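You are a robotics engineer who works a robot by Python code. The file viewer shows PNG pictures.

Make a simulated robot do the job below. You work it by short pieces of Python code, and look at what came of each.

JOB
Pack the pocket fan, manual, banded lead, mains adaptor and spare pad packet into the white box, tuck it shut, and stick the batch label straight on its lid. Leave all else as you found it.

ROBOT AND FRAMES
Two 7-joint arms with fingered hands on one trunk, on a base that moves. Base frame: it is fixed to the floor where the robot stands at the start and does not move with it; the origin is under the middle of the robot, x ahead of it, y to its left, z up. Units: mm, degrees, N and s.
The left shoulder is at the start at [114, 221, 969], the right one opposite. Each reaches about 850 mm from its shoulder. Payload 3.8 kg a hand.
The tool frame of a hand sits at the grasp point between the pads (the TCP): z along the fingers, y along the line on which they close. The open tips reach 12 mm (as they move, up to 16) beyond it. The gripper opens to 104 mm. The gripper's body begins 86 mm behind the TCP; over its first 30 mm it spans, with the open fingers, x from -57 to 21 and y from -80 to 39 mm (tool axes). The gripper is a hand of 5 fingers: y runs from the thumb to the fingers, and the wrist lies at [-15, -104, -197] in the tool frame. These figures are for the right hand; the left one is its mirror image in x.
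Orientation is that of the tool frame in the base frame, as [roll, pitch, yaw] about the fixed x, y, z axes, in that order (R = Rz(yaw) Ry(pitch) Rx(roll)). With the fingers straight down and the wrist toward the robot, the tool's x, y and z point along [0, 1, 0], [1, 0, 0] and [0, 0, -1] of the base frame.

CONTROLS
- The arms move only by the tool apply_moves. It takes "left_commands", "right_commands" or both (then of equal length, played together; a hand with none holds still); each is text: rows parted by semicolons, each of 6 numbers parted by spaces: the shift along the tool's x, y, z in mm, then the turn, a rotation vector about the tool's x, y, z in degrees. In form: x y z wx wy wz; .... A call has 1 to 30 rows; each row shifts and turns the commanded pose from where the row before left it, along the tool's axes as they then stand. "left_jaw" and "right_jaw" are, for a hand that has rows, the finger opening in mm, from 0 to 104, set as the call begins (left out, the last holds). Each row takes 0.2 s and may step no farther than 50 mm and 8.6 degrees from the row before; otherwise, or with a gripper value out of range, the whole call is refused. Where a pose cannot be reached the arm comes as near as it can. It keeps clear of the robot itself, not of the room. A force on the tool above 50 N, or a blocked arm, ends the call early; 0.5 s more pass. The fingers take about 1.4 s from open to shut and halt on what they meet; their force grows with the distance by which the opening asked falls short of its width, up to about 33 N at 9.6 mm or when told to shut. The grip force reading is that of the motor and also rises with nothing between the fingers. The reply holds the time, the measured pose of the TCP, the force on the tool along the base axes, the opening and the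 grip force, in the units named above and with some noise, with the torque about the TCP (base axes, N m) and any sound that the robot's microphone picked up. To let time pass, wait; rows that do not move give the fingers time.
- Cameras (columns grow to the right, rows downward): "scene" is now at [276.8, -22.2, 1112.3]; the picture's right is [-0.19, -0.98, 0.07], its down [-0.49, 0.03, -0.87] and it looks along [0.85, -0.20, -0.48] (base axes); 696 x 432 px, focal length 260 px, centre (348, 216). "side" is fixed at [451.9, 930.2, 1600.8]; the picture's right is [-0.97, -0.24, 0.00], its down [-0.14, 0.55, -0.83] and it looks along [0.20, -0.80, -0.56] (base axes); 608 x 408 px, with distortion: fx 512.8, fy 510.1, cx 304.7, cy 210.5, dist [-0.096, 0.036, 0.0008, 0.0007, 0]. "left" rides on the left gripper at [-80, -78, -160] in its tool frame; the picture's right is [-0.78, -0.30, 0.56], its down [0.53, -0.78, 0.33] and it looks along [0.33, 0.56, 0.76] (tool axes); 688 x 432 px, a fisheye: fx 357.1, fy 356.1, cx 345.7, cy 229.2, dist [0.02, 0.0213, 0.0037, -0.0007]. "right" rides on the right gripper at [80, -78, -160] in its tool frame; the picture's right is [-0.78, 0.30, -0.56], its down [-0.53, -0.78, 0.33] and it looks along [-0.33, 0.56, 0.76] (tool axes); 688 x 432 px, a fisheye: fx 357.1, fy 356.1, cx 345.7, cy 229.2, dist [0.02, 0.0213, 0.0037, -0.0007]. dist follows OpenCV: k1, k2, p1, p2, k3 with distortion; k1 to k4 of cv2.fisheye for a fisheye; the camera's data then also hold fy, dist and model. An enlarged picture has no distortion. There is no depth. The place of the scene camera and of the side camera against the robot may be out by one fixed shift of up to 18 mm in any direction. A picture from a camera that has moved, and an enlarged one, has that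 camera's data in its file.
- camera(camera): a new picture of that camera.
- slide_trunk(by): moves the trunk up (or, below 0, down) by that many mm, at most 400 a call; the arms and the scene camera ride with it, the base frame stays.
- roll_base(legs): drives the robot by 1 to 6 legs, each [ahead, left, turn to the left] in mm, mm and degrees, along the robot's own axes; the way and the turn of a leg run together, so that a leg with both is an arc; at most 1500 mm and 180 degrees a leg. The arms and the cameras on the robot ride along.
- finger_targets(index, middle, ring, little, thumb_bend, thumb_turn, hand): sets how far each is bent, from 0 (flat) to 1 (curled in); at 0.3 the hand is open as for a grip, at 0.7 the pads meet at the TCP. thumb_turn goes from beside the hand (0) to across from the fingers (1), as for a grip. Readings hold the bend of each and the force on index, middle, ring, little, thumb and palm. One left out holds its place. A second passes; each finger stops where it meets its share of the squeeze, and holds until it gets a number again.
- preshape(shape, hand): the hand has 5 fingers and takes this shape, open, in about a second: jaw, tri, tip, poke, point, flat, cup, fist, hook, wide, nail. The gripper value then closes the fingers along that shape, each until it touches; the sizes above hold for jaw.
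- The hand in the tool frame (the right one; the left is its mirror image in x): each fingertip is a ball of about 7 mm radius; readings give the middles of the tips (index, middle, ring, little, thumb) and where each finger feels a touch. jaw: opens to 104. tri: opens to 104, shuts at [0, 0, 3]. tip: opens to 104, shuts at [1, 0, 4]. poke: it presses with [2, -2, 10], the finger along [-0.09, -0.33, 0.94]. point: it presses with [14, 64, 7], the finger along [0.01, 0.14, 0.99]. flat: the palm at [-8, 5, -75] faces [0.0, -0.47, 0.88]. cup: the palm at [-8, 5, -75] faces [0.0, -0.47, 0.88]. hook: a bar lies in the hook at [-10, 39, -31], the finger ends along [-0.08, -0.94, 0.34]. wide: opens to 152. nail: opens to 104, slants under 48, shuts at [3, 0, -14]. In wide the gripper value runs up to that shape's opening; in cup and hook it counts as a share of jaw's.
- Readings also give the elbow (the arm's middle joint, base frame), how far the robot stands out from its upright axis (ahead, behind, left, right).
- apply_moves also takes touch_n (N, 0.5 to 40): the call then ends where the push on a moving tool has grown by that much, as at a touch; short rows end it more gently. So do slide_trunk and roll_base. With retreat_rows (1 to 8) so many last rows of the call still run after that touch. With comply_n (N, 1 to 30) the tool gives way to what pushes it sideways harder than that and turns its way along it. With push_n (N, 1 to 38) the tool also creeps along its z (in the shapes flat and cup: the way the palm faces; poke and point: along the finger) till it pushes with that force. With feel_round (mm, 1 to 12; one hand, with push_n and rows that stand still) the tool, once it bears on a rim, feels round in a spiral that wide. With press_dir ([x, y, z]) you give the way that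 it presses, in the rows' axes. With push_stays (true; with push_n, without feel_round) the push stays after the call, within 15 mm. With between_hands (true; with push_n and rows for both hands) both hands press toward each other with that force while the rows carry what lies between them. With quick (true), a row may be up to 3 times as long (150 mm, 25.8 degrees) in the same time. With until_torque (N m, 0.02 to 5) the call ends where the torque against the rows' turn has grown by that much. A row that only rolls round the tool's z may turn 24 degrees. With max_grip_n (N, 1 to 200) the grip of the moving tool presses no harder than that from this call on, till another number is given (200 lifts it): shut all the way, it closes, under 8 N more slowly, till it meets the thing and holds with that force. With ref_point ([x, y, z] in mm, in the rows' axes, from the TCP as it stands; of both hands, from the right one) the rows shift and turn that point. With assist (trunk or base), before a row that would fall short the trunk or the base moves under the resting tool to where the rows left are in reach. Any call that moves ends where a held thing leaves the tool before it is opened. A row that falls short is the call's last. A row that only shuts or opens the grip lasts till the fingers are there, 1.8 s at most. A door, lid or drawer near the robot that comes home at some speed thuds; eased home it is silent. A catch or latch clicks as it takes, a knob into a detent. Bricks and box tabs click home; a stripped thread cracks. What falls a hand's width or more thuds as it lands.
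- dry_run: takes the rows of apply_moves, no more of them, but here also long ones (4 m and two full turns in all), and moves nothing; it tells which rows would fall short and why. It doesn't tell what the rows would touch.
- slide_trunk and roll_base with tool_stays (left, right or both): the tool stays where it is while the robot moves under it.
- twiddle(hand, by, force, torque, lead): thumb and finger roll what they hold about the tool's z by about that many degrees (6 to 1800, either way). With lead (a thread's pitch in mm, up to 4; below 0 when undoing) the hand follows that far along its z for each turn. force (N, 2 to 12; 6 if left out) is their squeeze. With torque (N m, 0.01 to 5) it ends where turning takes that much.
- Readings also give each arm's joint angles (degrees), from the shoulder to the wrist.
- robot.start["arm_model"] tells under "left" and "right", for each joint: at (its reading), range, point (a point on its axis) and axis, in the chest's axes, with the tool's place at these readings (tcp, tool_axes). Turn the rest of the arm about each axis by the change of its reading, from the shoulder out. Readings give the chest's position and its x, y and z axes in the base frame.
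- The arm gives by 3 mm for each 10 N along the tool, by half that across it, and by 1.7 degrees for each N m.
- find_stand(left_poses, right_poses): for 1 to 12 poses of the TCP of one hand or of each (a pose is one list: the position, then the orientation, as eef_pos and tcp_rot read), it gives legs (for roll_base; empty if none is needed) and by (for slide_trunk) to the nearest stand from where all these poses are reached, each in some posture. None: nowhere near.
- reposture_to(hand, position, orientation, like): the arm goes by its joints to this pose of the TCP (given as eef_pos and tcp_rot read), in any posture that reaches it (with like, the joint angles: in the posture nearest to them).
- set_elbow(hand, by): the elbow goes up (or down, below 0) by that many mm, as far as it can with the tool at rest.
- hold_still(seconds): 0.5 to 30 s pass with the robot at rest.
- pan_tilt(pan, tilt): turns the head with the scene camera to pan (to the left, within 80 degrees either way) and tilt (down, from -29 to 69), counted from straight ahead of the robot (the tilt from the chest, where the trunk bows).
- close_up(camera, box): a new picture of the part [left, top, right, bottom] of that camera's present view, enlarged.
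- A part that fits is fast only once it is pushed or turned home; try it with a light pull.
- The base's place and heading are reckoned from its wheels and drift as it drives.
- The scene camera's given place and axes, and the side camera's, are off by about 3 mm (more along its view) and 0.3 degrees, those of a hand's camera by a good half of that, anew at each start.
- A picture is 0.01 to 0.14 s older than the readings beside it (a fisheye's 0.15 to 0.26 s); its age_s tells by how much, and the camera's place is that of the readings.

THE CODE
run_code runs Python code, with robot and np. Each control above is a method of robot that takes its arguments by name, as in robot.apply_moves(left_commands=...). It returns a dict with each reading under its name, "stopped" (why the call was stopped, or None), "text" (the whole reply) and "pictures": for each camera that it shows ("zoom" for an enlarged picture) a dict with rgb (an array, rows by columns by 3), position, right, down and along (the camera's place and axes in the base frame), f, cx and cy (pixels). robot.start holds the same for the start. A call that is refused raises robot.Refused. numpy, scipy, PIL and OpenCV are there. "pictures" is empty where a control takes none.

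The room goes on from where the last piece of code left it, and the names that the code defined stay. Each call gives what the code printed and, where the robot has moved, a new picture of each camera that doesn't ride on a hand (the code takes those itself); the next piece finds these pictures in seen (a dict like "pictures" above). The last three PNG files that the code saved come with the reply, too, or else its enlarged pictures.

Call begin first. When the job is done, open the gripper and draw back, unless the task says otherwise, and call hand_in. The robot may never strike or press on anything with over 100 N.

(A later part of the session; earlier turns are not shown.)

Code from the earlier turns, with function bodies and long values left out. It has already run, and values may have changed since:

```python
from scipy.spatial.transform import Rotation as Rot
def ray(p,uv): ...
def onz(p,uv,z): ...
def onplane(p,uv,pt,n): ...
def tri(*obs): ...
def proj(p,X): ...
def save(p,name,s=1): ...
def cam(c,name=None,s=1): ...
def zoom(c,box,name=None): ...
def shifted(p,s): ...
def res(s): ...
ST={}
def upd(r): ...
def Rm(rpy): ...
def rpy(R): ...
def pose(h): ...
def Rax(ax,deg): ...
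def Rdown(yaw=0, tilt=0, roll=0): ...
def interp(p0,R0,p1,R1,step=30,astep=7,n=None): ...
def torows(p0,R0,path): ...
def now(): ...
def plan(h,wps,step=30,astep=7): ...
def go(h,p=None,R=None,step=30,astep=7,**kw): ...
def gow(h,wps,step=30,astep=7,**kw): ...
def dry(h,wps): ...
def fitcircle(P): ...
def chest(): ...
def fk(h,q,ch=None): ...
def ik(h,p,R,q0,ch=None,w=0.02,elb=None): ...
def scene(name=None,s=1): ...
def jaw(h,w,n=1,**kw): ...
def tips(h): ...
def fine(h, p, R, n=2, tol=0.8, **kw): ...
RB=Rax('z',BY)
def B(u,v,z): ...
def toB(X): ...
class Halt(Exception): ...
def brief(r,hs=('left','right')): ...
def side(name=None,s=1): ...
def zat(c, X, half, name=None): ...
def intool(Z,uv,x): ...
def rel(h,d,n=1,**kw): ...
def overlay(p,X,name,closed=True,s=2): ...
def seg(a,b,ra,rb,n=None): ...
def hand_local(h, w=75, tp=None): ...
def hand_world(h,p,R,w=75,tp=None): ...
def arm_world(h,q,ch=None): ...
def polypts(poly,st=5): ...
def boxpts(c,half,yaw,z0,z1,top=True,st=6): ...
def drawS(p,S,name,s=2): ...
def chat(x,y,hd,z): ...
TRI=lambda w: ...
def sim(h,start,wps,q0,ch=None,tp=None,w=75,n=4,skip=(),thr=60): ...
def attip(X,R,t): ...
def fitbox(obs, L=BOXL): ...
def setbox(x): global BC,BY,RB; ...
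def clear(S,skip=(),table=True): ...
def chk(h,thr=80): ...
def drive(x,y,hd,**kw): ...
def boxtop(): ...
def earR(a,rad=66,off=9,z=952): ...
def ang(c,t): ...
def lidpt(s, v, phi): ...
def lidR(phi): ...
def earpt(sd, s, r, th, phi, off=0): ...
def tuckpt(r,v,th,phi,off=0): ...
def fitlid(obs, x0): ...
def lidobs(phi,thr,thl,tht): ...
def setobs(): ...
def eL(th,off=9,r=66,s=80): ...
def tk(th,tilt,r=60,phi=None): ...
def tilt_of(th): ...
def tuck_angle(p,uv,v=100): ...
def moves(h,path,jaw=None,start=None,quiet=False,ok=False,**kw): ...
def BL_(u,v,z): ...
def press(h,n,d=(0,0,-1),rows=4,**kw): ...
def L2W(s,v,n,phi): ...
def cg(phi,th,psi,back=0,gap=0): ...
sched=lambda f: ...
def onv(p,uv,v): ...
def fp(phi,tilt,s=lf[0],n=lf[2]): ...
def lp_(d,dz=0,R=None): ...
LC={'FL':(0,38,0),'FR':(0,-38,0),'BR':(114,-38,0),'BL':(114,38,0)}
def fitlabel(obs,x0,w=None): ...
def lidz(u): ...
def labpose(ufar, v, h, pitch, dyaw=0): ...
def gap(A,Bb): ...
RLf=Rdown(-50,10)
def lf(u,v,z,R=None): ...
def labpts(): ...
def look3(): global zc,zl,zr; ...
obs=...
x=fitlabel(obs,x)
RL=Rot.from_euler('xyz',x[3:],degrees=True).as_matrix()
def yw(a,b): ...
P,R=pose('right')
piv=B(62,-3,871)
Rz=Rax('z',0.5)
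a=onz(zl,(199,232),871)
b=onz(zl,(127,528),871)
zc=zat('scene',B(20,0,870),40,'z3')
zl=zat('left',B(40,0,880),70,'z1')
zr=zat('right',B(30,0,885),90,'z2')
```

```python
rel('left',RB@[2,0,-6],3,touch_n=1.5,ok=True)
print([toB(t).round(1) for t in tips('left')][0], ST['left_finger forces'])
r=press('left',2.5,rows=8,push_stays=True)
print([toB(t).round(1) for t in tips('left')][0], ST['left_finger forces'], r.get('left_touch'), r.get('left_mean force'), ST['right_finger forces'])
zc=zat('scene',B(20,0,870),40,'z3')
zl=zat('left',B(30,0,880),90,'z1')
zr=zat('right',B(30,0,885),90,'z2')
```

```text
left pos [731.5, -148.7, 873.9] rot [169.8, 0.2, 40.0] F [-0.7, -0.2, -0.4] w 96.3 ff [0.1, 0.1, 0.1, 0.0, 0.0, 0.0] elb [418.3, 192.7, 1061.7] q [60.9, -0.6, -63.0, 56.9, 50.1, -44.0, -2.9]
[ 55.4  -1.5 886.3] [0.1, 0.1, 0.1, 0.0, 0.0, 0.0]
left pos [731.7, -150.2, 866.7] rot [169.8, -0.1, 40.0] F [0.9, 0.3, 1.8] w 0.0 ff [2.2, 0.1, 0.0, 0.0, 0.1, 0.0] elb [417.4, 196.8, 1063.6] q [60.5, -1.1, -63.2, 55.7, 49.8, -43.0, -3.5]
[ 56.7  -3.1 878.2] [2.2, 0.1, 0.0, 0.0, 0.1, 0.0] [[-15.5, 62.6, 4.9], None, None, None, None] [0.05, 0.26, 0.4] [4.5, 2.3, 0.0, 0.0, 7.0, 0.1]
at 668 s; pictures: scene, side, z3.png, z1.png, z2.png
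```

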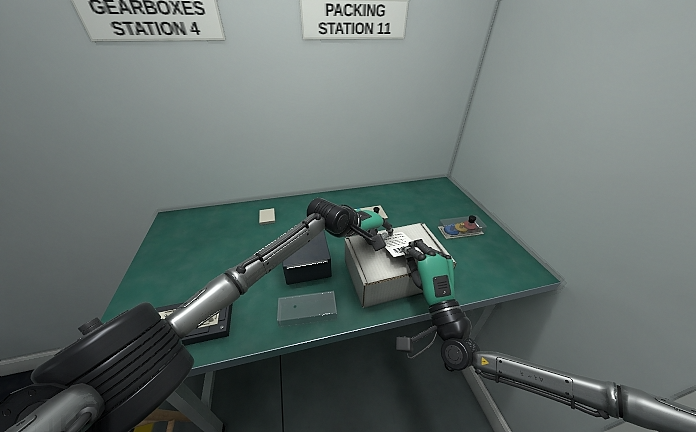

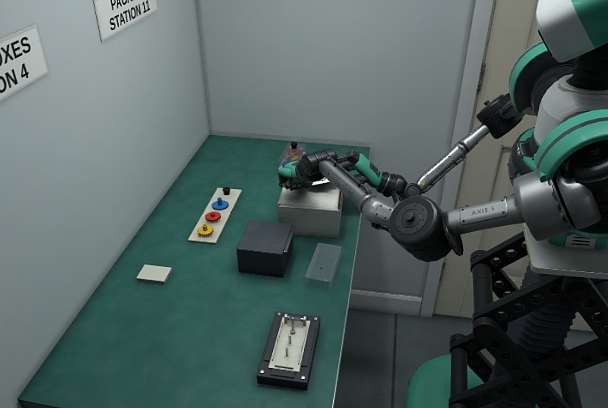

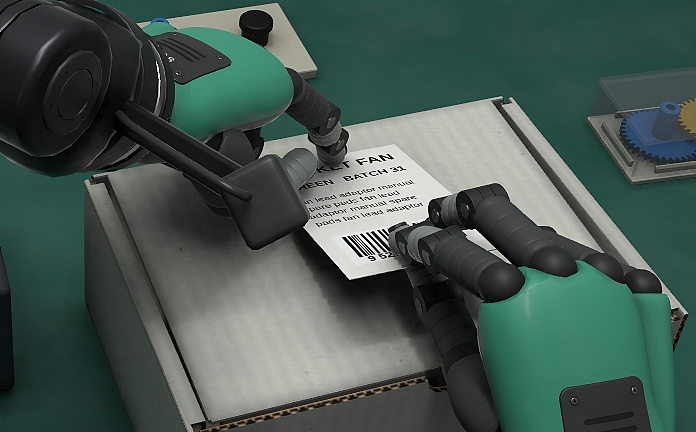

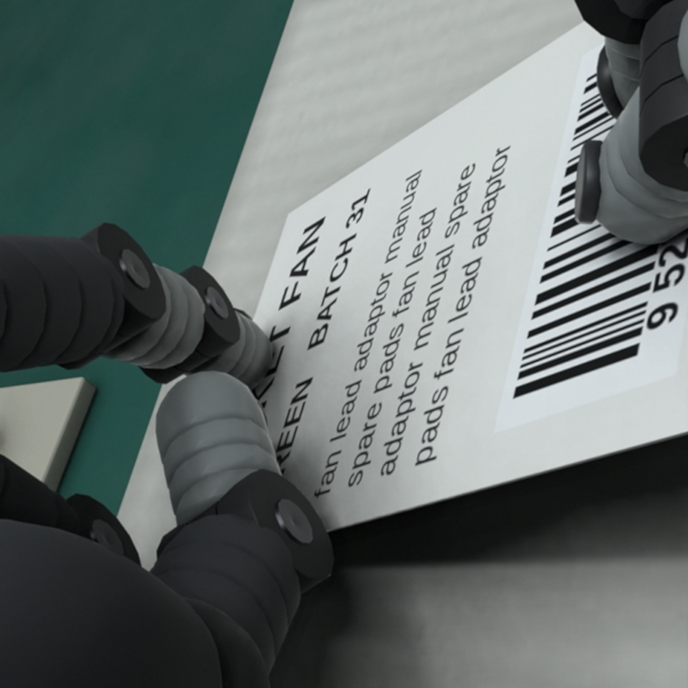

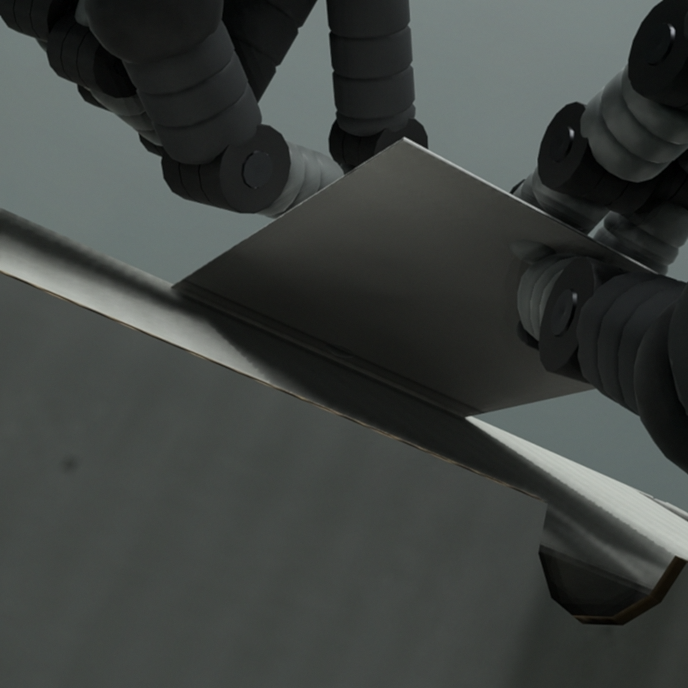

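```python
r=jaw('right',10,4); print(r['stopped']); brief(r,'right'); print(r['left_finger forces'], r['left_eef_pos']); chk('right')
zc=zat('scene',B(20,0,870),40,'z3')
zl=zat('left',B(0,0,880),110,'z1')
zr=zat('right',B(0,0,885),130,'z2')
```

```text
None
right pos [669.8, -217.7, 903.0] rot [106.4, -3.2, 94.9] F [0.3, -0.4, -0.1] w 10.9 ff [0.0, 0.1, 0.0, 0.1, 0.2, 0.0] elb [238.7, -435.5, 1026.4] q [19.5, 52.9, -60.5, 97.9, -92.1, -62.8, 141.1]
[2.6, 0.0, 0.0, 0.0, 0.0, 0.1] [732.1, -150.2, 866.8]
right hand {'lid': 6, 'box': 6} arm {}
at 670 s; pictures: scene, side, z3.png, z1.png, z2.png
```

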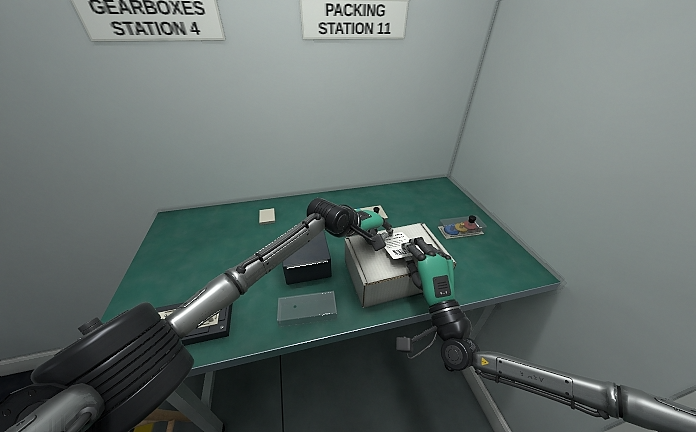

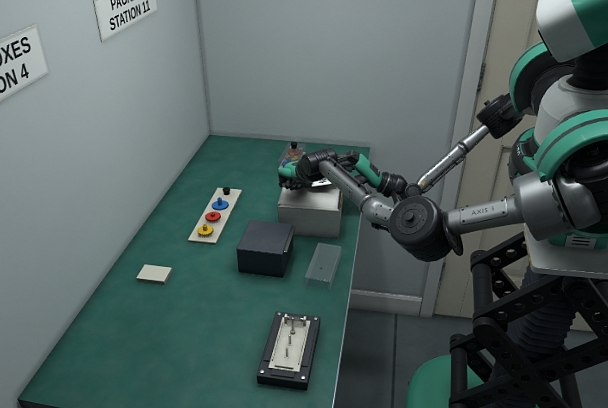

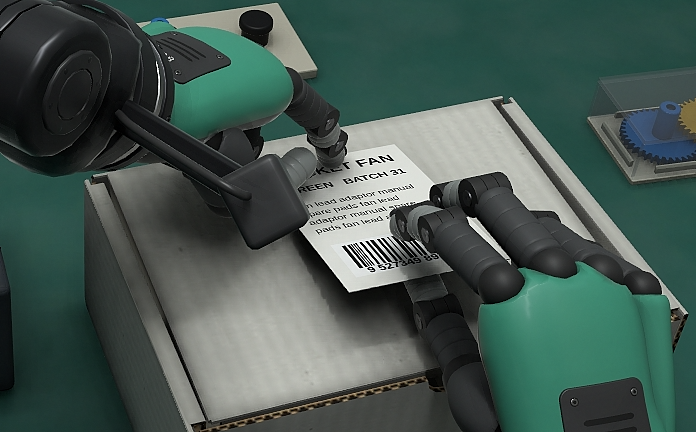

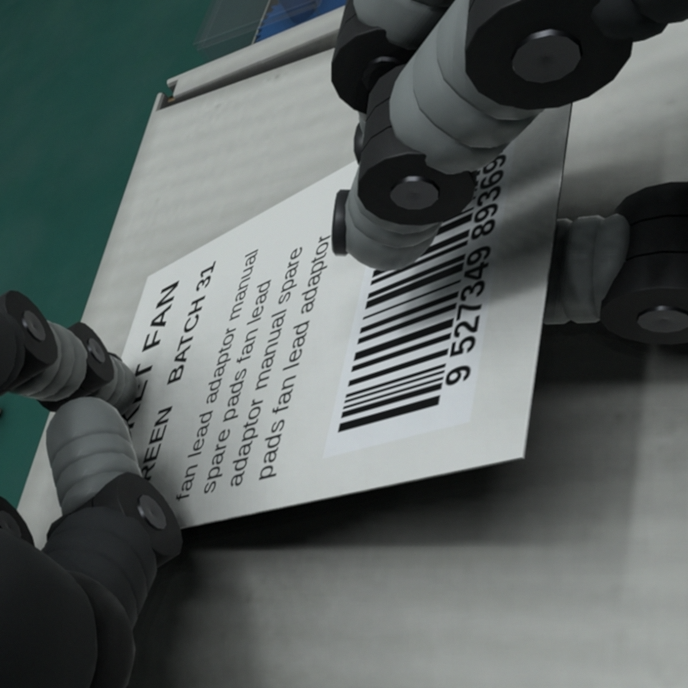

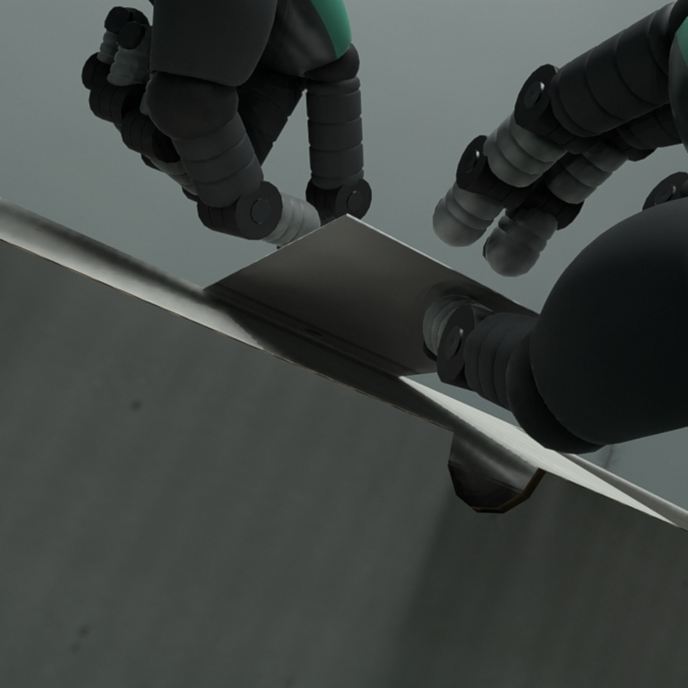

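```python
r=rel('right',RB@[-34,0,1],17,touch_n=3,ok=True); print(r['left_finger forces'], r['left_eef_pos'])
zc=zat('scene',B(0,0,870),44,'z3')
zl=zat('left',B(0,0,875),120,'z1')
zr=zat('right',B(0,0,880),110,'z2')
```

```text
right pos [637.0, -222.2, 903.9] rot [106.5, -3.2, 95.0] F [-0.1, -0.1, 0.5] w 10.4 ff [0.0, 0.0, 0.0, 0.0, 0.0, 0.1] elb [225.2, -450.6, 1037.8] q [15.4, 56.7, -60.7, 103.2, -92.5, -66.2, 140.1]
[1.6, 0.0, 0.0, 0.1, 0.0, 0.0] [731.2, -150.9, 864.5]
at 674 s; pictures: scene, side, z3.png, z1.png, z2.png
```

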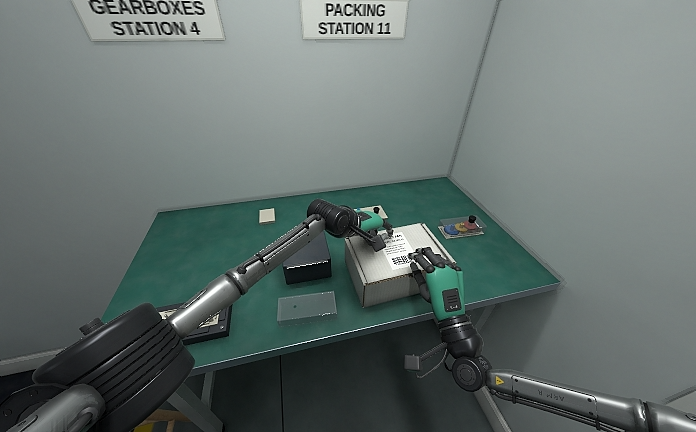

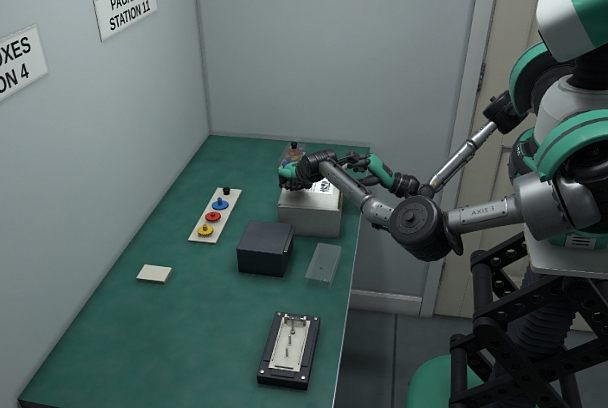

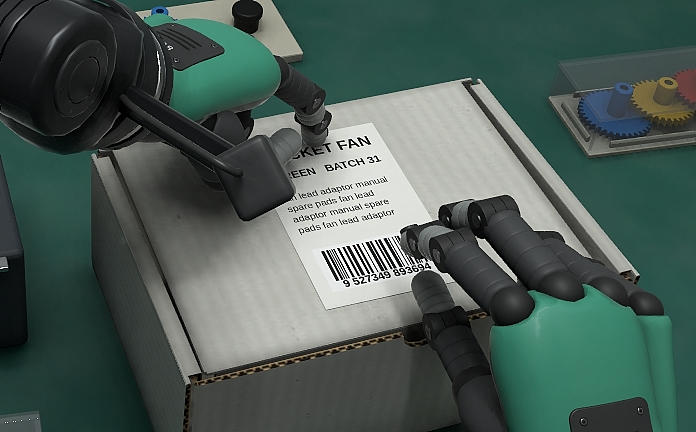

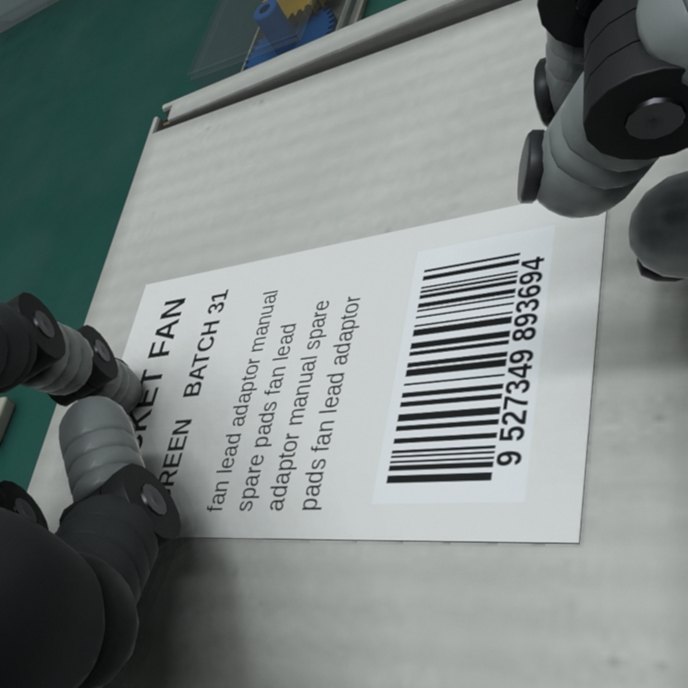

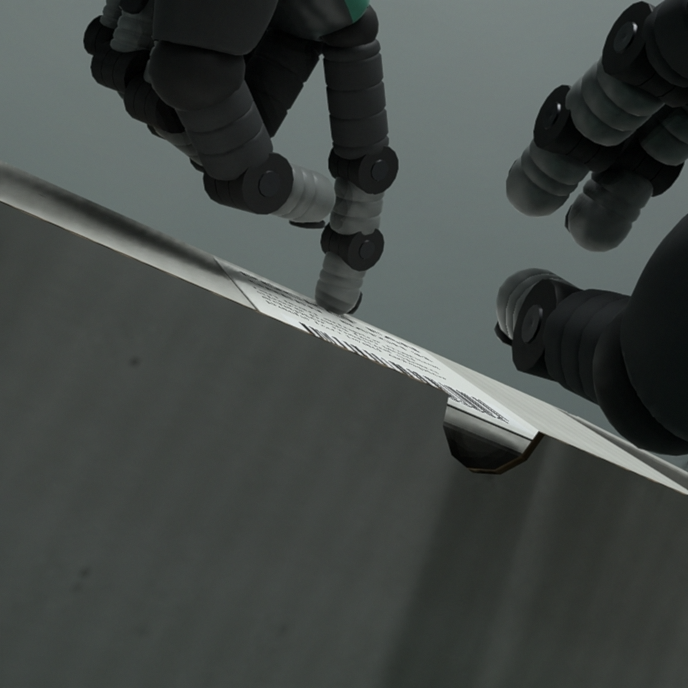

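```python
def onlid(p,uv):
    X=onz(p,uv,870)
    for i in range(3): X=onz(p,uv,lidz(toB(X)[0])+0.5)
    return X
def ywu(a,b): d=b-a; return np.degrees(np.arctan2(d[1],d[0]))
BR_=onlid(zl,(146,285)); FL_=onlid(zl,(579,543)); FRm=onlid(zl,(606,214)); Lm=onlid(zl,(182,537)); Rm=onlid(zl,(520,204))
print([toB(t).round(1) for t in (BR_,FL_,FRm,Lm,Rm)])
print('front',yw(FRm,FL_),'left',ywu(FL_,Lm),'right',ywu(Rm,BR_),'hinge',yw(onlid(zl,(154,118)),onlid(zl,(28,490))))
wr=[(pose('right')[0]+RB@[-15,0,30],pose('right')[1]),([625,-290,985],Rdown(10,50,0)),([590,-360,1020],Rdown(20,15,0))]
sim('right',pose('right'),wr,ST['right_joint angles'],tp=ST['right_fingertips'],thr=80)
dry('right',wr);
```

```text
[array([ 61.3, -40.6, 871.1]), array([-52.1,  37.4, 868. ]), array([-53. , -30.6, 868. ]), array([ 26.8,  35.9, 870.2]), array([-36.9, -38.3, 868.4])]
front 6.1438358545802725 left 5.767346022471928 right 5.524245622202493 hinge 6.9640285660636705
Traceback (most recent call last):
  File "code147", line 10, in <module>
    wr=[(pose('right')[0]+RB@[-15,0,30],pose('right')[1]),([625,-290,985],Rdown(10,50,0)),([590,-360,1020],Rdown(20,15,0))]
         ~~~~^^^^^^^^^
  File "code7", line 25, in pose
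    def pose(h): return np.array(ST[h+'_eef_pos'],float),Rm(ST[h+'_tcp_rot'])
                                                         ~~^^^^^^^^^^^^^^^^^^
TypeError: 'numpy.ndarray' object is not callable
at 674 s; pictures: none, as the robot has not moved
```

```python
def Rm(e): return Rot.from_euler('xyz',e,degrees=True).as_matrix()
print(pose('left')[1].round(2), RLf.round(2))
wr=[(pose('right')[0]+RB@[-15,0,30],pose('right')[1]),([630,-290,985],Rdown(10,50,0)),([610,-370,1010],Rdown(20,20,0))]
sim('right',pose('right'),wr,ST['right_joint angles'],tp=ST['right_fingertips'],thr=120)
dry('right',wr);
```

```text
[[ 0.77  0.63  0.12]
 [ 0.64 -0.76 -0.13]
 [ 0.    0.18 -0.98]] [[ 0.77  0.63  0.11]
 [ 0.64 -0.75 -0.13]
 [ 0.    0.17 -0.98]]
[ 622. -224.  934.] err 0.0 q [ 14.  62. -60. 111. -90. -67. 137.] elb [ 217. -466. 1059.] {'h.lid': 21, 'h.box': 20, 'h.table': 97}
[ 630. -290.  985.] err 0.0 q [ 19.  92. -52. 127. -58. -42. 135.] elb [ 197. -513. 1207.] {'h.lid': 58, 'h.box': 57, 'a.rwall': 98}
[ 610. -370. 1010.] err 0.0 q [ 19. 113. -38. 119. -43.   5. 142.] elb [ 174. -496. 1315.] {'h.lid': 106, 'h.box': 105, 'a.rwall': 98}
every row is in reach
right fingertips at the last pose, as now bent (base frame): [[618.0, -359.0, 1010.0], [624.0, -375.0, 1010.0], [594.0, -403.0, 1059.0], [595.0, -414.0, 1065.0], [599.0, -374.0, 1002.0]]
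at 674 s; pictures: scene, side
```

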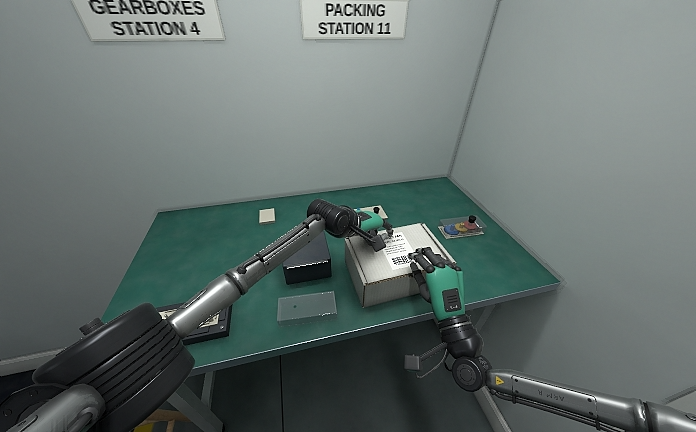

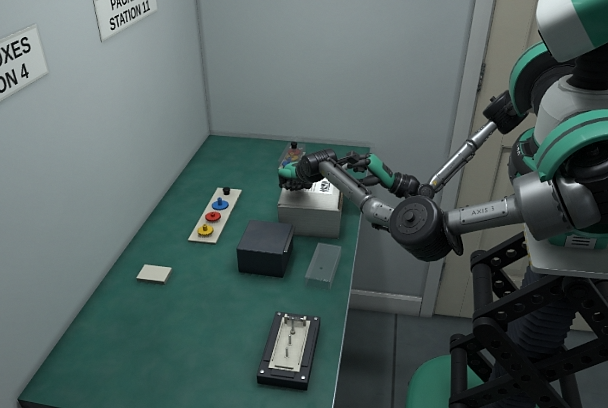

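```python
Rr=pose('right')[1]
w2=[(pose('right')[0]+RB@[-15,0,25],Rr),([590,-290,945],Rr)]
sim('right',pose('right'),w2,ST['right_joint angles'],tp=ST['right_fingertips'],thr=120)
gow('right',w2,step=12)
print(ST['left_finger forces'])
rel('left',[0,0,12],4); 
gow('left',[lf(30,30,945)],step=12)
zc=zat('scene',B(0,0,870),44,'z3')
zl=zat('left',B(0,0,870),130,'z1')
```

```text
[ 622. -224.  929.] err 0.0 q [ 14.  61. -60. 110. -90. -67. 138.] elb [ 217. -464. 1056.] {'h.lid': 20, 'h.box': 19, 'h.table': 96}
[ 590. -290.  945.] err 0.0 q [  9.  76. -59. 115. -90. -73. 147.] elb [ 199. -497. 1118.] {'h.lid': 48, 'h.box': 46, 'a.rwall': 110}
right pos [588.3, -290.3, 945.2] rot [106.5, -3.2, 95.0] F [0.0, 0.2, 0.3] w 10.4 ff [0.0, 0.1, 0.1, 0.0, 0.0, 0.0] elb [196.2, -497.1, 1119.7] q [7.8, 75.8, -58.3, 115.3, -89.5, -72.9, 146.3]
[2.2, 0.1, 0.1, 0.0, 0.0, 0.1]
left pos [730.3, -151.0, 876.4] rot [170.1, -0.3, 39.9] F [-0.3, -0.9, -0.1] w 96.0 ff [0.1, 0.1, 0.0, 0.1, 0.0, 0.1] elb [418.4, 196.7, 1066.1] q [61.0, -0.6, -63.0, 57.3, 49.4, -44.5, -2.5]
left pos [703.0, -120.6, 933.5] rot [169.6, 0.1, 40.1] F [0.5, 0.6, 0.4] w 96.0 ff [0.0, 0.1, 0.1, 0.0, 0.1, 0.0] elb [418.9, 247.9, 1062.2] q [60.3, 9.4, -60.5, 77.5, 47.6, -54.3, 5.2]
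at 679 s; pictures: scene, side, z3.png, z1.png
```

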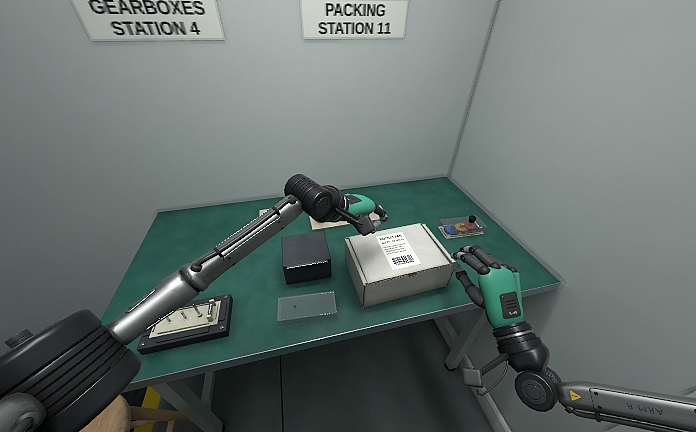

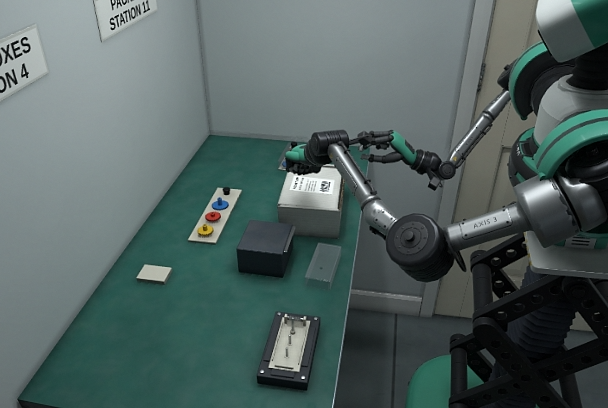

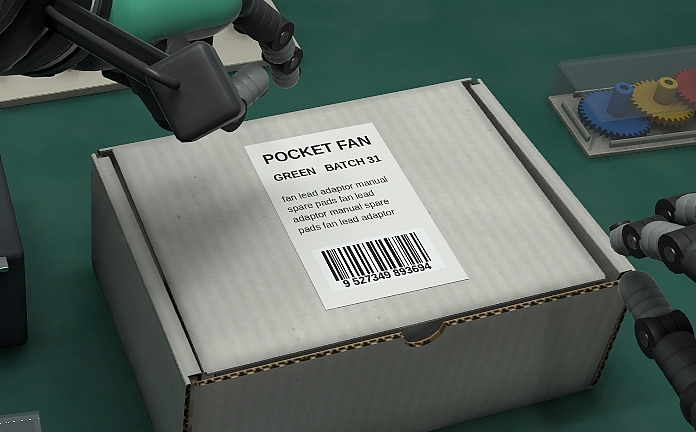

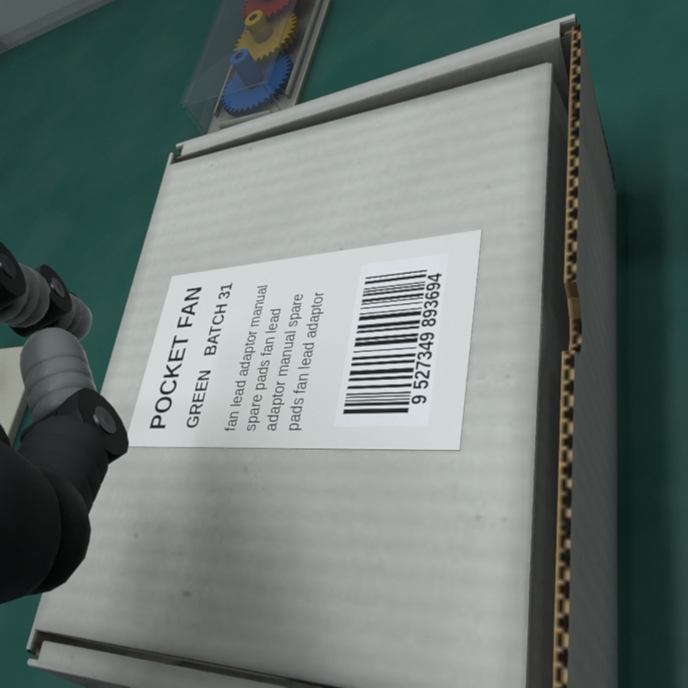

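```python
def report(z,lid,lab):
    Lq={k:onlid(z,v) for k,v in lid.items()}; Aq={k:onlid(z,v) for k,v in lab.items()}
    for nm,Q in (('lid',Lq),('label',Aq)):
        print(nm,{k:toB(v)[:2].round(1).tolist() for k,v in Q.items()},'yaws back/front/left/right',np.round([yw(Q['BR'],Q['BL']),yw(Q['FR'],Q['FL']),ywu(Q['FL'],Q['BL']),ywu(Q['FR'],Q['BR'])],1))
report(zc,dict(BL=(112,150),BR=(464,82),FR=(606,278),FL=(204,373)),dict(BL=(245,145),BR=(372,122),FR=(469,278),FL=(326,309)))
report(zl,dict(BL=(35,628),BR=(172,160),FR=(551,63),FL=(526,688)),dict(BL=(126,446),BR=(172,276),FR=(482,230),FL=(460,450)))
```

```text
lid {'BL': [79.3, 104.0], 'BR': [80.3, -108.0], 'FR': [-68.8, -105.4], 'FL': [-69.2, 104.0]} yaws back/front/left/right [7.2 7.  6.9 5.9]
label {'BL': [64.4, 33.1], 'BR': [63.2, -41.8], 'FR': [-51.1, -40.0], 'FL': [-50.2, 35.6]} yaws back/front/left/right [6.  6.2 5.7 6. ]
lid {'BL': [80.2, 102.1], 'BR': [79.0, -111.2], 'FR': [-70.5, -105.7], 'FL': [-70.7, 95.2]} yaws back/front/left/right [6.6 7.  9.5 4.8]
label {'BL': [61.8, 32.3], 'BR': [61.5, -43.9], 'FR': [-53.5, -40.6], 'FL': [-52.5, 34.9]} yaws back/front/left/right [6.7 6.1 5.6 5.2]
at 679 s; pictures: none, as the robot has not moved
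```

```python
SR=np.vstack([hand_world('right',*pose('right'),30,ST['right_fingertips']),arm_world('right',ST['right_joint angles'])])
spots=[(5,-4),(50,-4),(50,-31),(50,23),(5,23),(-41,25),(-41,-3),(-41,-30),(5,-31)]
q=np.array(ST['left_joint angles'])
for u,v in spots:
    p,R=lf(u,v,876); q,e,_=ik('left',p,R,q)
    SL=np.vstack([hand_world('left',p,R,30,ST['left_fingertips']),arm_world('left',q)])
    print(u,v,'err %.1f'%e,q.round(),'gap %.0f'%gap(SL,SR),{k:w for k,w in clear(SL).items() if w<50})
def dab(u,v,N=8):
    gow('left',[lf(u,v,lidz(u)+19)],step=10) if False else moves('left',plan('left',[lf(u,v,lidz(u)+18)],10,5),quiet=True)
    moves('left',plan('left',[lf(u,v,lidz(u)+8)],2.5,5),quiet=True,touch_n=2,ok=True)
    R=pose('left')[1]
    r=upd(robot.apply_moves(left_commands=';'.join(['0 0 0 0 0 0']*14),push_n=N,press_dir=[float(x) for x in R.T@np.array([0,0,-1.])]))
    snd=[l for l in r['text'].split('\n') if 'sound' in l or 'heard' in l]
    print((u,v),'tip',toB(tips('left')[0]).round(1),'F',r['left_contact_force'],'ff',r['left_finger forces'],r['stopped'],snd)
    rel('left',[0,0,14],4,quiet=True)
dab(*spots[0])
zc=zat('scene',B(0,0,870),44,'z3')
zl=zat('left',B(0,0,870),130,'z1')
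```

```text
5 -4 err 0.0 [ 55.   4. -65.  71.  40. -47.   8.] gap 118 {'lid': -2, 'box': 41}
50 -4 err 0.0 [ 59.  -1. -63.  56.  48. -44.  -3.] gap 126 {'lid': -2, 'box': 20}
50 -31 err 0.0 [ 61.  -7. -63.  49.  49. -42.  -4.] gap 101 {'lid': -2, 'box': 20}
50 23 err 0.0 [ 58.   4. -62.  63.  49. -45.  -3.] gap 152 {'lid': -2, 'box': 20}
5 23 err 0.0 [ 53.   8. -63.  76.  41. -49.   6.] gap 139 {'lid': -2, 'box': 29}
-41 25 err 0.0 [ 48.  12. -64.  88.  34. -52.  14.] gap 113 {'lid': -2, 'box': 23}
-41 -3 err 0.0 [ 50.   6. -65.  82.  33. -52.  14.] gap 91 {'lid': -1, 'box': 23}
-41 -30 err 0.0 [ 51.   1. -65.  77.  32. -51.  15.] gap 70 {'lid': -2, 'box': 23}
5 -31 err 0.0 [ 55.  -2. -63.  64.  39. -47.   6.] gap 92 {'lid': -2, 'box': 44}
(5, -4) tip [  4.3  -7.1 873.1] F [0.2, 0.9, 8.1] ff [7.6, 0.0, 0.0, 0.0, 0.0, 0.1] None []
at 687 s; pictures: scene, side, z3.png, z1.png
```

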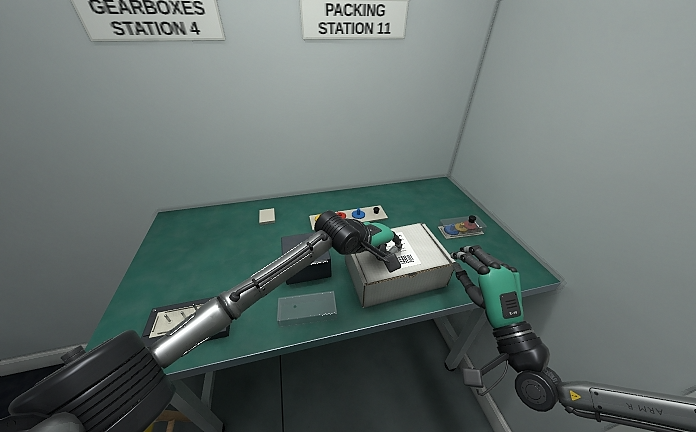

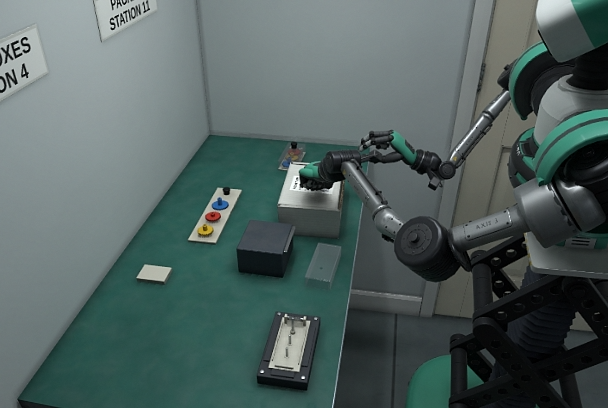

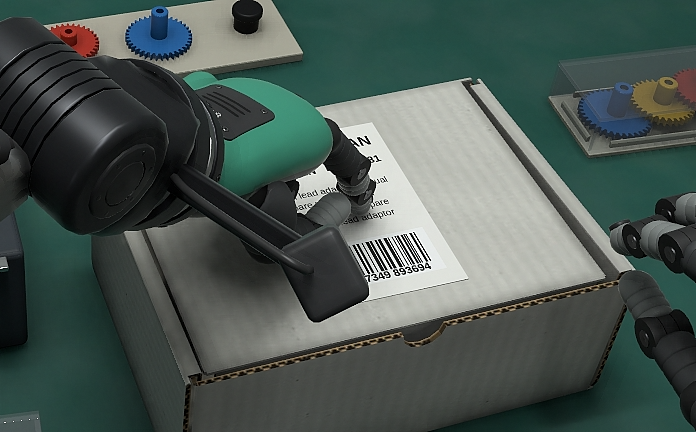

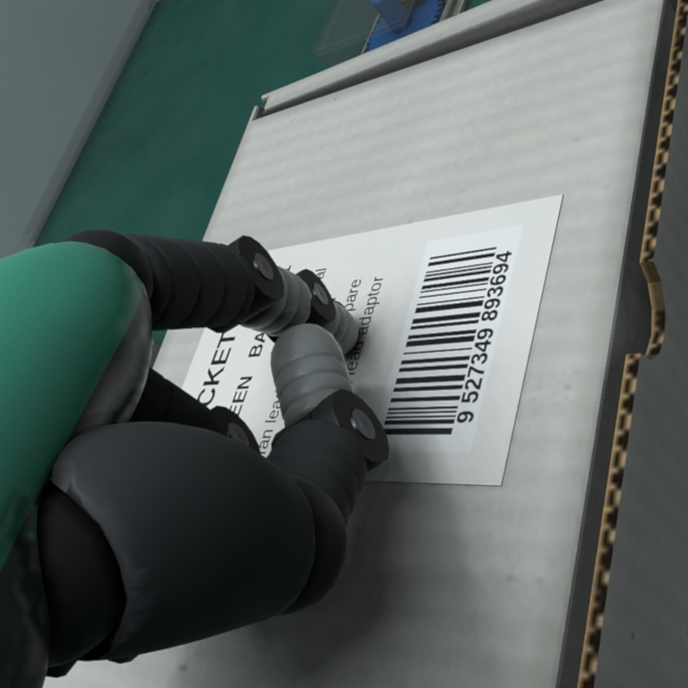

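```python
for s in [(50,-2),(50,-28),(51,25),(5,26),(-41,27),(-41,0),(-41,-27),(5,-28)]:
    dab(*s)
gow('left',[lf(20,30,945)],step=12)
zc=zat('scene',B(0,0,870),44,'z3')
zl=zat('left',B(0,0,870),130,'z1')
zr=zat('right',B(-40,0,860),100,'z2')
```

```text
(50, -2) tip [ 51.8  -4.1 873.9] F [0.5, 1.6, 9.3] ff [7.9, 0.0, 0.0, 0.0, 0.1, 0.1] None []
(50, -28) tip [ 51.3 -27.3 874.7] F [-0.4, 1.9, 8.1] ff [7.5, 0.0, 0.0, 0.0, 0.0, 0.0] None []
(51, 25) tip [ 49.8  23.2 874.1] F [-0.7, 1.8, 8.4] ff [8.4, 0.1, 0.1, 0.0, 0.0, 0.0] None []
(5, 26) tip [  6.5  24.  872.1] F [-0.4, 0.4, 9.1] ff [9.0, 0.0, 0.0, 0.0, 0.0, 0.0] None []
(-41, 27) tip [-42.9  26.7 869.2] F [-1.4, 0.5, 7.0] ff [7.4, 0.0, 0.0, 0.0, 0.0, 0.0] None []
(-41, 0) tip [-40.5  -1.3 870.9] F [-0.5, 1.4, 8.9] ff [8.7, 0.1, 0.0, 0.1, 0.1, 0.0] None []
(-41, -27) tip [-39.8 -28.7 869.1] F [-0.9, 2.9, 8.5] ff [8.4, 0.1, 0.1, 0.0, 0.1, 0.0] None []
(5, -28) tip [  4.4 -30.2 872.1] F [0.0, 2.2, 9.2] ff [8.6, 0.0, 0.0, 0.1, 0.1, 0.0] None []
left pos [692.8, -121.0, 933.4] rot [169.6, -0.1, 40.2] F [0.4, 0.4, -0.1] w 0.1 ff [0.0, 0.1, 0.0, 0.1, 0.1, 0.1] elb [436.5, 266.2, 1097.9] q [70.2, 14.3, -75.1, 80.3, 54.1, -47.7, 15.4]
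at 746 s; pictures: scene, side, z3.png, z1.png, z2.png
```

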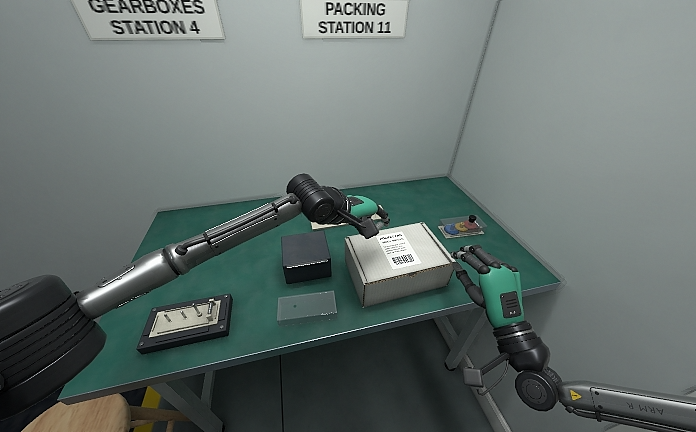

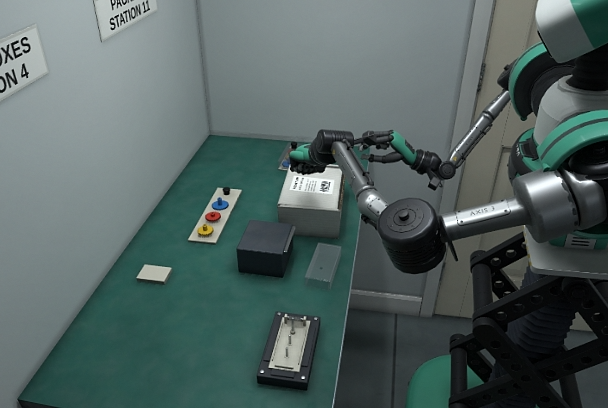

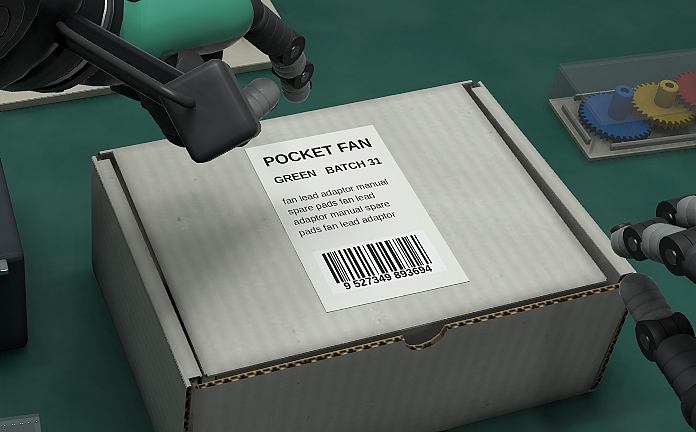

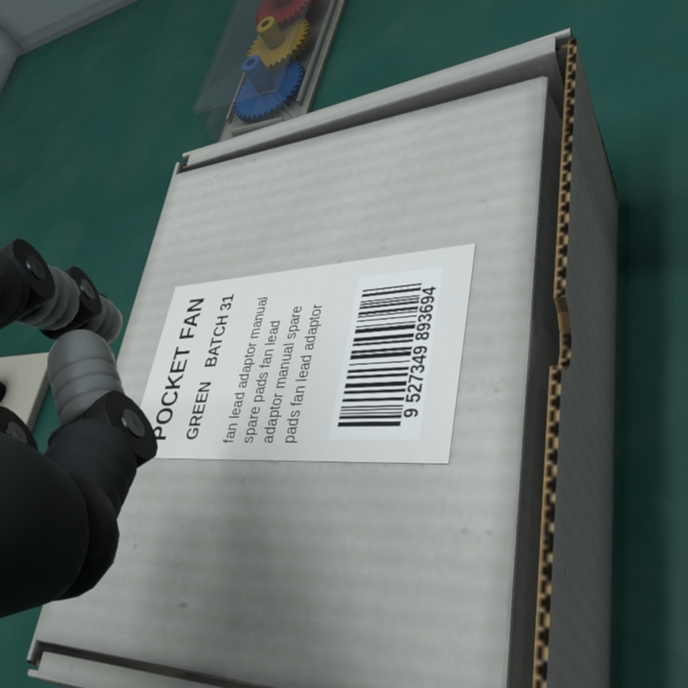

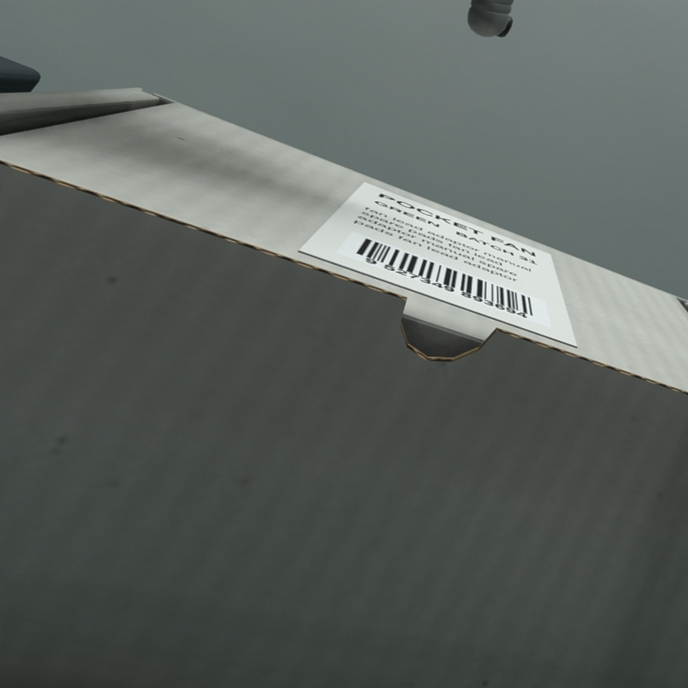

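```python
zc0=zc
moves('left',plan('left',[lf(-41,10,lidz(-41)+18)],10,5),quiet=True)
moves('left',plan('left',[lf(-41,10,lidz(-41)+7)],2.5,5),quiet=True,touch_n=1.5,ok=True)
R=pose('left')[1]; pd=[float(x) for x in R.T@np.array([0,0,-1.])]
r=upd(robot.apply_moves(left_commands=';'.join(['0 0 0 0 0 0']*8),push_n=1.5,press_dir=pd))
print(toB(tips('left')[0]).round(1),r['left_contact_force'],r['left_finger forces'])
d=R.T@RB@np.array([0,-1.0,0]); row='%.2f %.2f %.2f 0 0 0'%tuple(d)
r=upd(robot.apply_moves(left_commands=';'.join([row]*7),push_n=1.5,press_dir=pd))
print(toB(tips('left')[0]).round(1),r['left_contact_force'],r['left_finger forces'],r['stopped'])
rel('left',[0,0,14],4,quiet=True)
gow('left',[lf(20,30,945)],step=12)
zc=zat('scene',B(0,0,870),44,'z3')
```

```text
[-41.2   9.4 872.3] [-0.4, 0.5, 1.5] [1.2, 0.0, 0.1, 0.0, 0.0, 0.0]
[-43.5   3.3 872.2] [0.1, 0.2, 1.3] [1.4, 0.0, 0.1, 0.0, 0.1, 0.1] None
left pos [692.8, -121.7, 935.4] rot [169.6, -0.1, 40.0] F [0.4, 0.3, 0.0] w 0.1 ff [0.0, 0.1, 0.0, 0.0, 0.1, 0.1] elb [433.3, 266.9, 1101.7] q [69.9, 14.2, -74.5, 80.5, 53.8, -48.2, 15.3]
at 757 s; pictures: scene, side, z3.png
```

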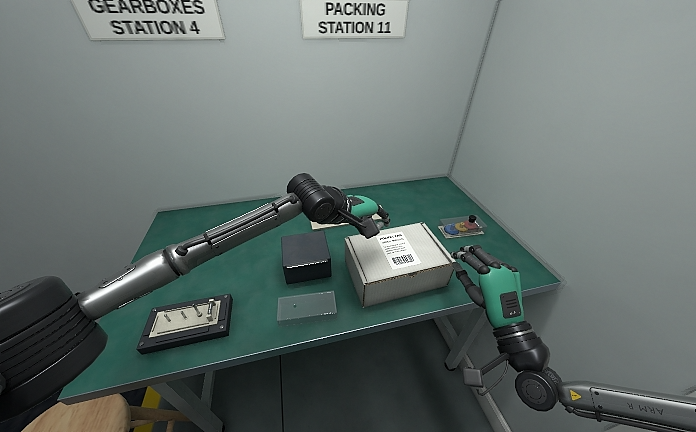

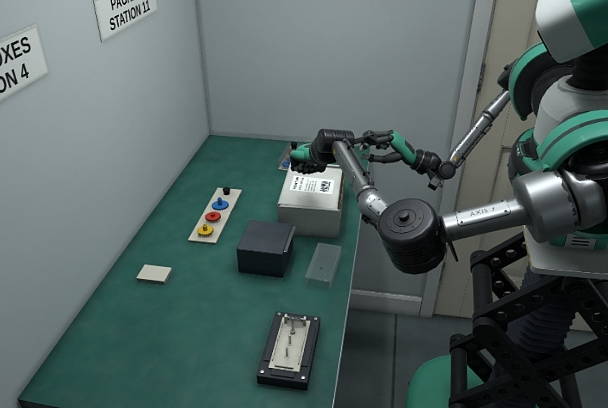

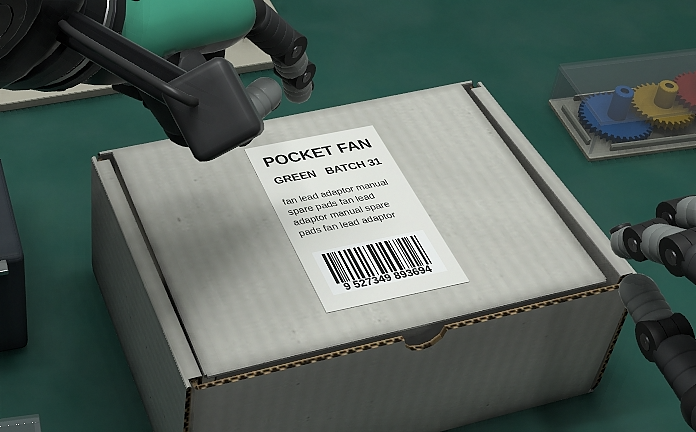

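```python
def rub(u0,v0,u1,v1,N=4,step=4):
    moves('left',plan('left',[lf(u0,v0,lidz(u0)+17)],10,5),quiet=True)
    moves('left',plan('left',[lf(u0,v0,lidz(u0)+6)],2.5,5),quiet=True,touch_n=1.5,ok=True)
    R=pose('left')[1]; pd=[float(x) for x in R.T@np.array([0,0,-1.])]
    r=upd(robot.apply_moves(left_commands=';'.join(['0 0 0 0 0 0']*7),push_n=N,press_dir=pd))
    t0=toB(tips('left')[0])
    D=np.array([u1-t0[0],v1-t0[1],lidz(u1)-lidz(u0)]); n=int(np.ceil(np.linalg.norm(D)/step))
    row='%.2f %.2f %.2f 0 0 0'%tuple(R.T@RB@D/n)
    r=upd(robot.apply_moves(left_commands=';'.join([row]*n),push_n=N,press_dir=pd))
    print(t0.round(1),'->',toB(tips('left')[0]).round(1),r['left_contact_force'],r['left_finger forces'][0],r['stopped']); 
    known=('time_s','left_','right_','trunk travel','robot x','stands out','chest ','head pan','left joints allow','right joints allow')
    for l in r['text'].split('\n'):
        if l.strip() and not l.startswith(known): print('  >>',l)
    rel('left',[0,0,14],4,quiet=True)
rub(5,-2,-20,-2)
gow('left',[lf(20,30,945)],step=12)
zc=zat('scene',B(0,0,870),44,'z3')
```

```text
[  5.   -3.4 872.2] -> [-18.9  -2.7 871.8] [1.6, 1.3, 4.3] 4.3 None
left pos [692.8, -122.1, 934.4] rot [170.2, -0.2, 39.7] F [0.1, -0.9, -0.8] w 0.0 ff [0.1, 0.0, 0.0, 0.0, 0.0, 0.1] elb [434.7, 268.4, 1097.5] q [69.4, 13.9, -73.9, 80.2, 53.7, -48.9, 14.3]
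at 767 s; pictures: scene, side, z3.png
```

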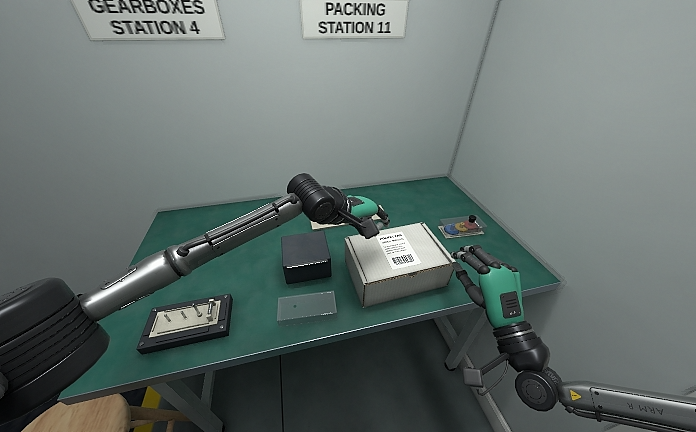

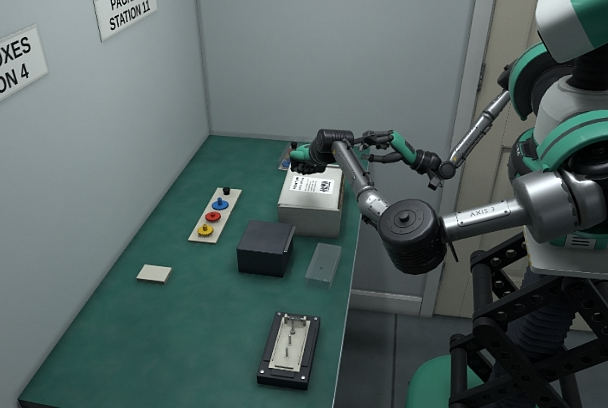

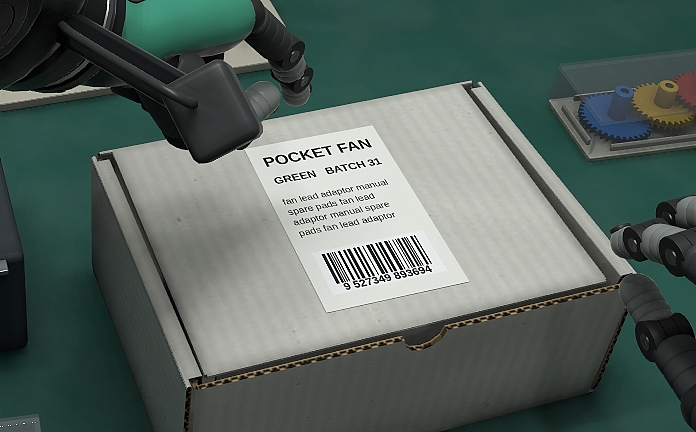

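```python
for v in (-2,-27,23):
    rub(55,v-1,-46,v+1,N=4,step=5)
gow('left',[lf(20,30,945)],step=12)
zc=zat('scene',B(0,0,870),44,'z3')
zr=zat('right',B(-40,0,860),100,'z2')
```

```text
left pos [733.4, -150.4, 864.5] rot [169.9, 0.1, 40.3] F [0.1, -0.5, 0.8] w 95.9 ff [1.0, 0.0, 0.0, 0.1, 0.0, 0.1] elb [431.1, 200.6, 1080.7] q [66.5, 1.0, -74.5, 55.1, 57.8, -38.1, 1.8]
  >> stopped in row 5 (left hand): the force on the tool changed by as much as was asked; the commanded pose now lies on the row's line, as far along as the tool got
[ 57.8  -4.  874.7] -> [-45.2   1.2 871.1] [1.0, -0.4, 4.0] 3.4 None
[ 53.8 -30.8 876. ] -> [-44.5 -24.6 869.7] [0.7, 0.0, 4.3] 3.6 None
[ 56.1  21.8 874.2] -> [-45.1  23.1 870.5] [1.0, 0.2, 3.4] 2.9 None
left pos [691.3, -125.4, 933.8] rot [169.7, -0.2, 39.7] F [-0.1, -0.2, -0.6] w 0.0 ff [0.1, 0.0, 0.0, 0.0, 0.0, 0.1] elb [439.2, 270.4, 1110.9] q [72.6, 14.5, -78.4, 80.5, 55.2, -46.3, 17.5]
at 803 s; pictures: scene, side, z3.png, z2.png
```

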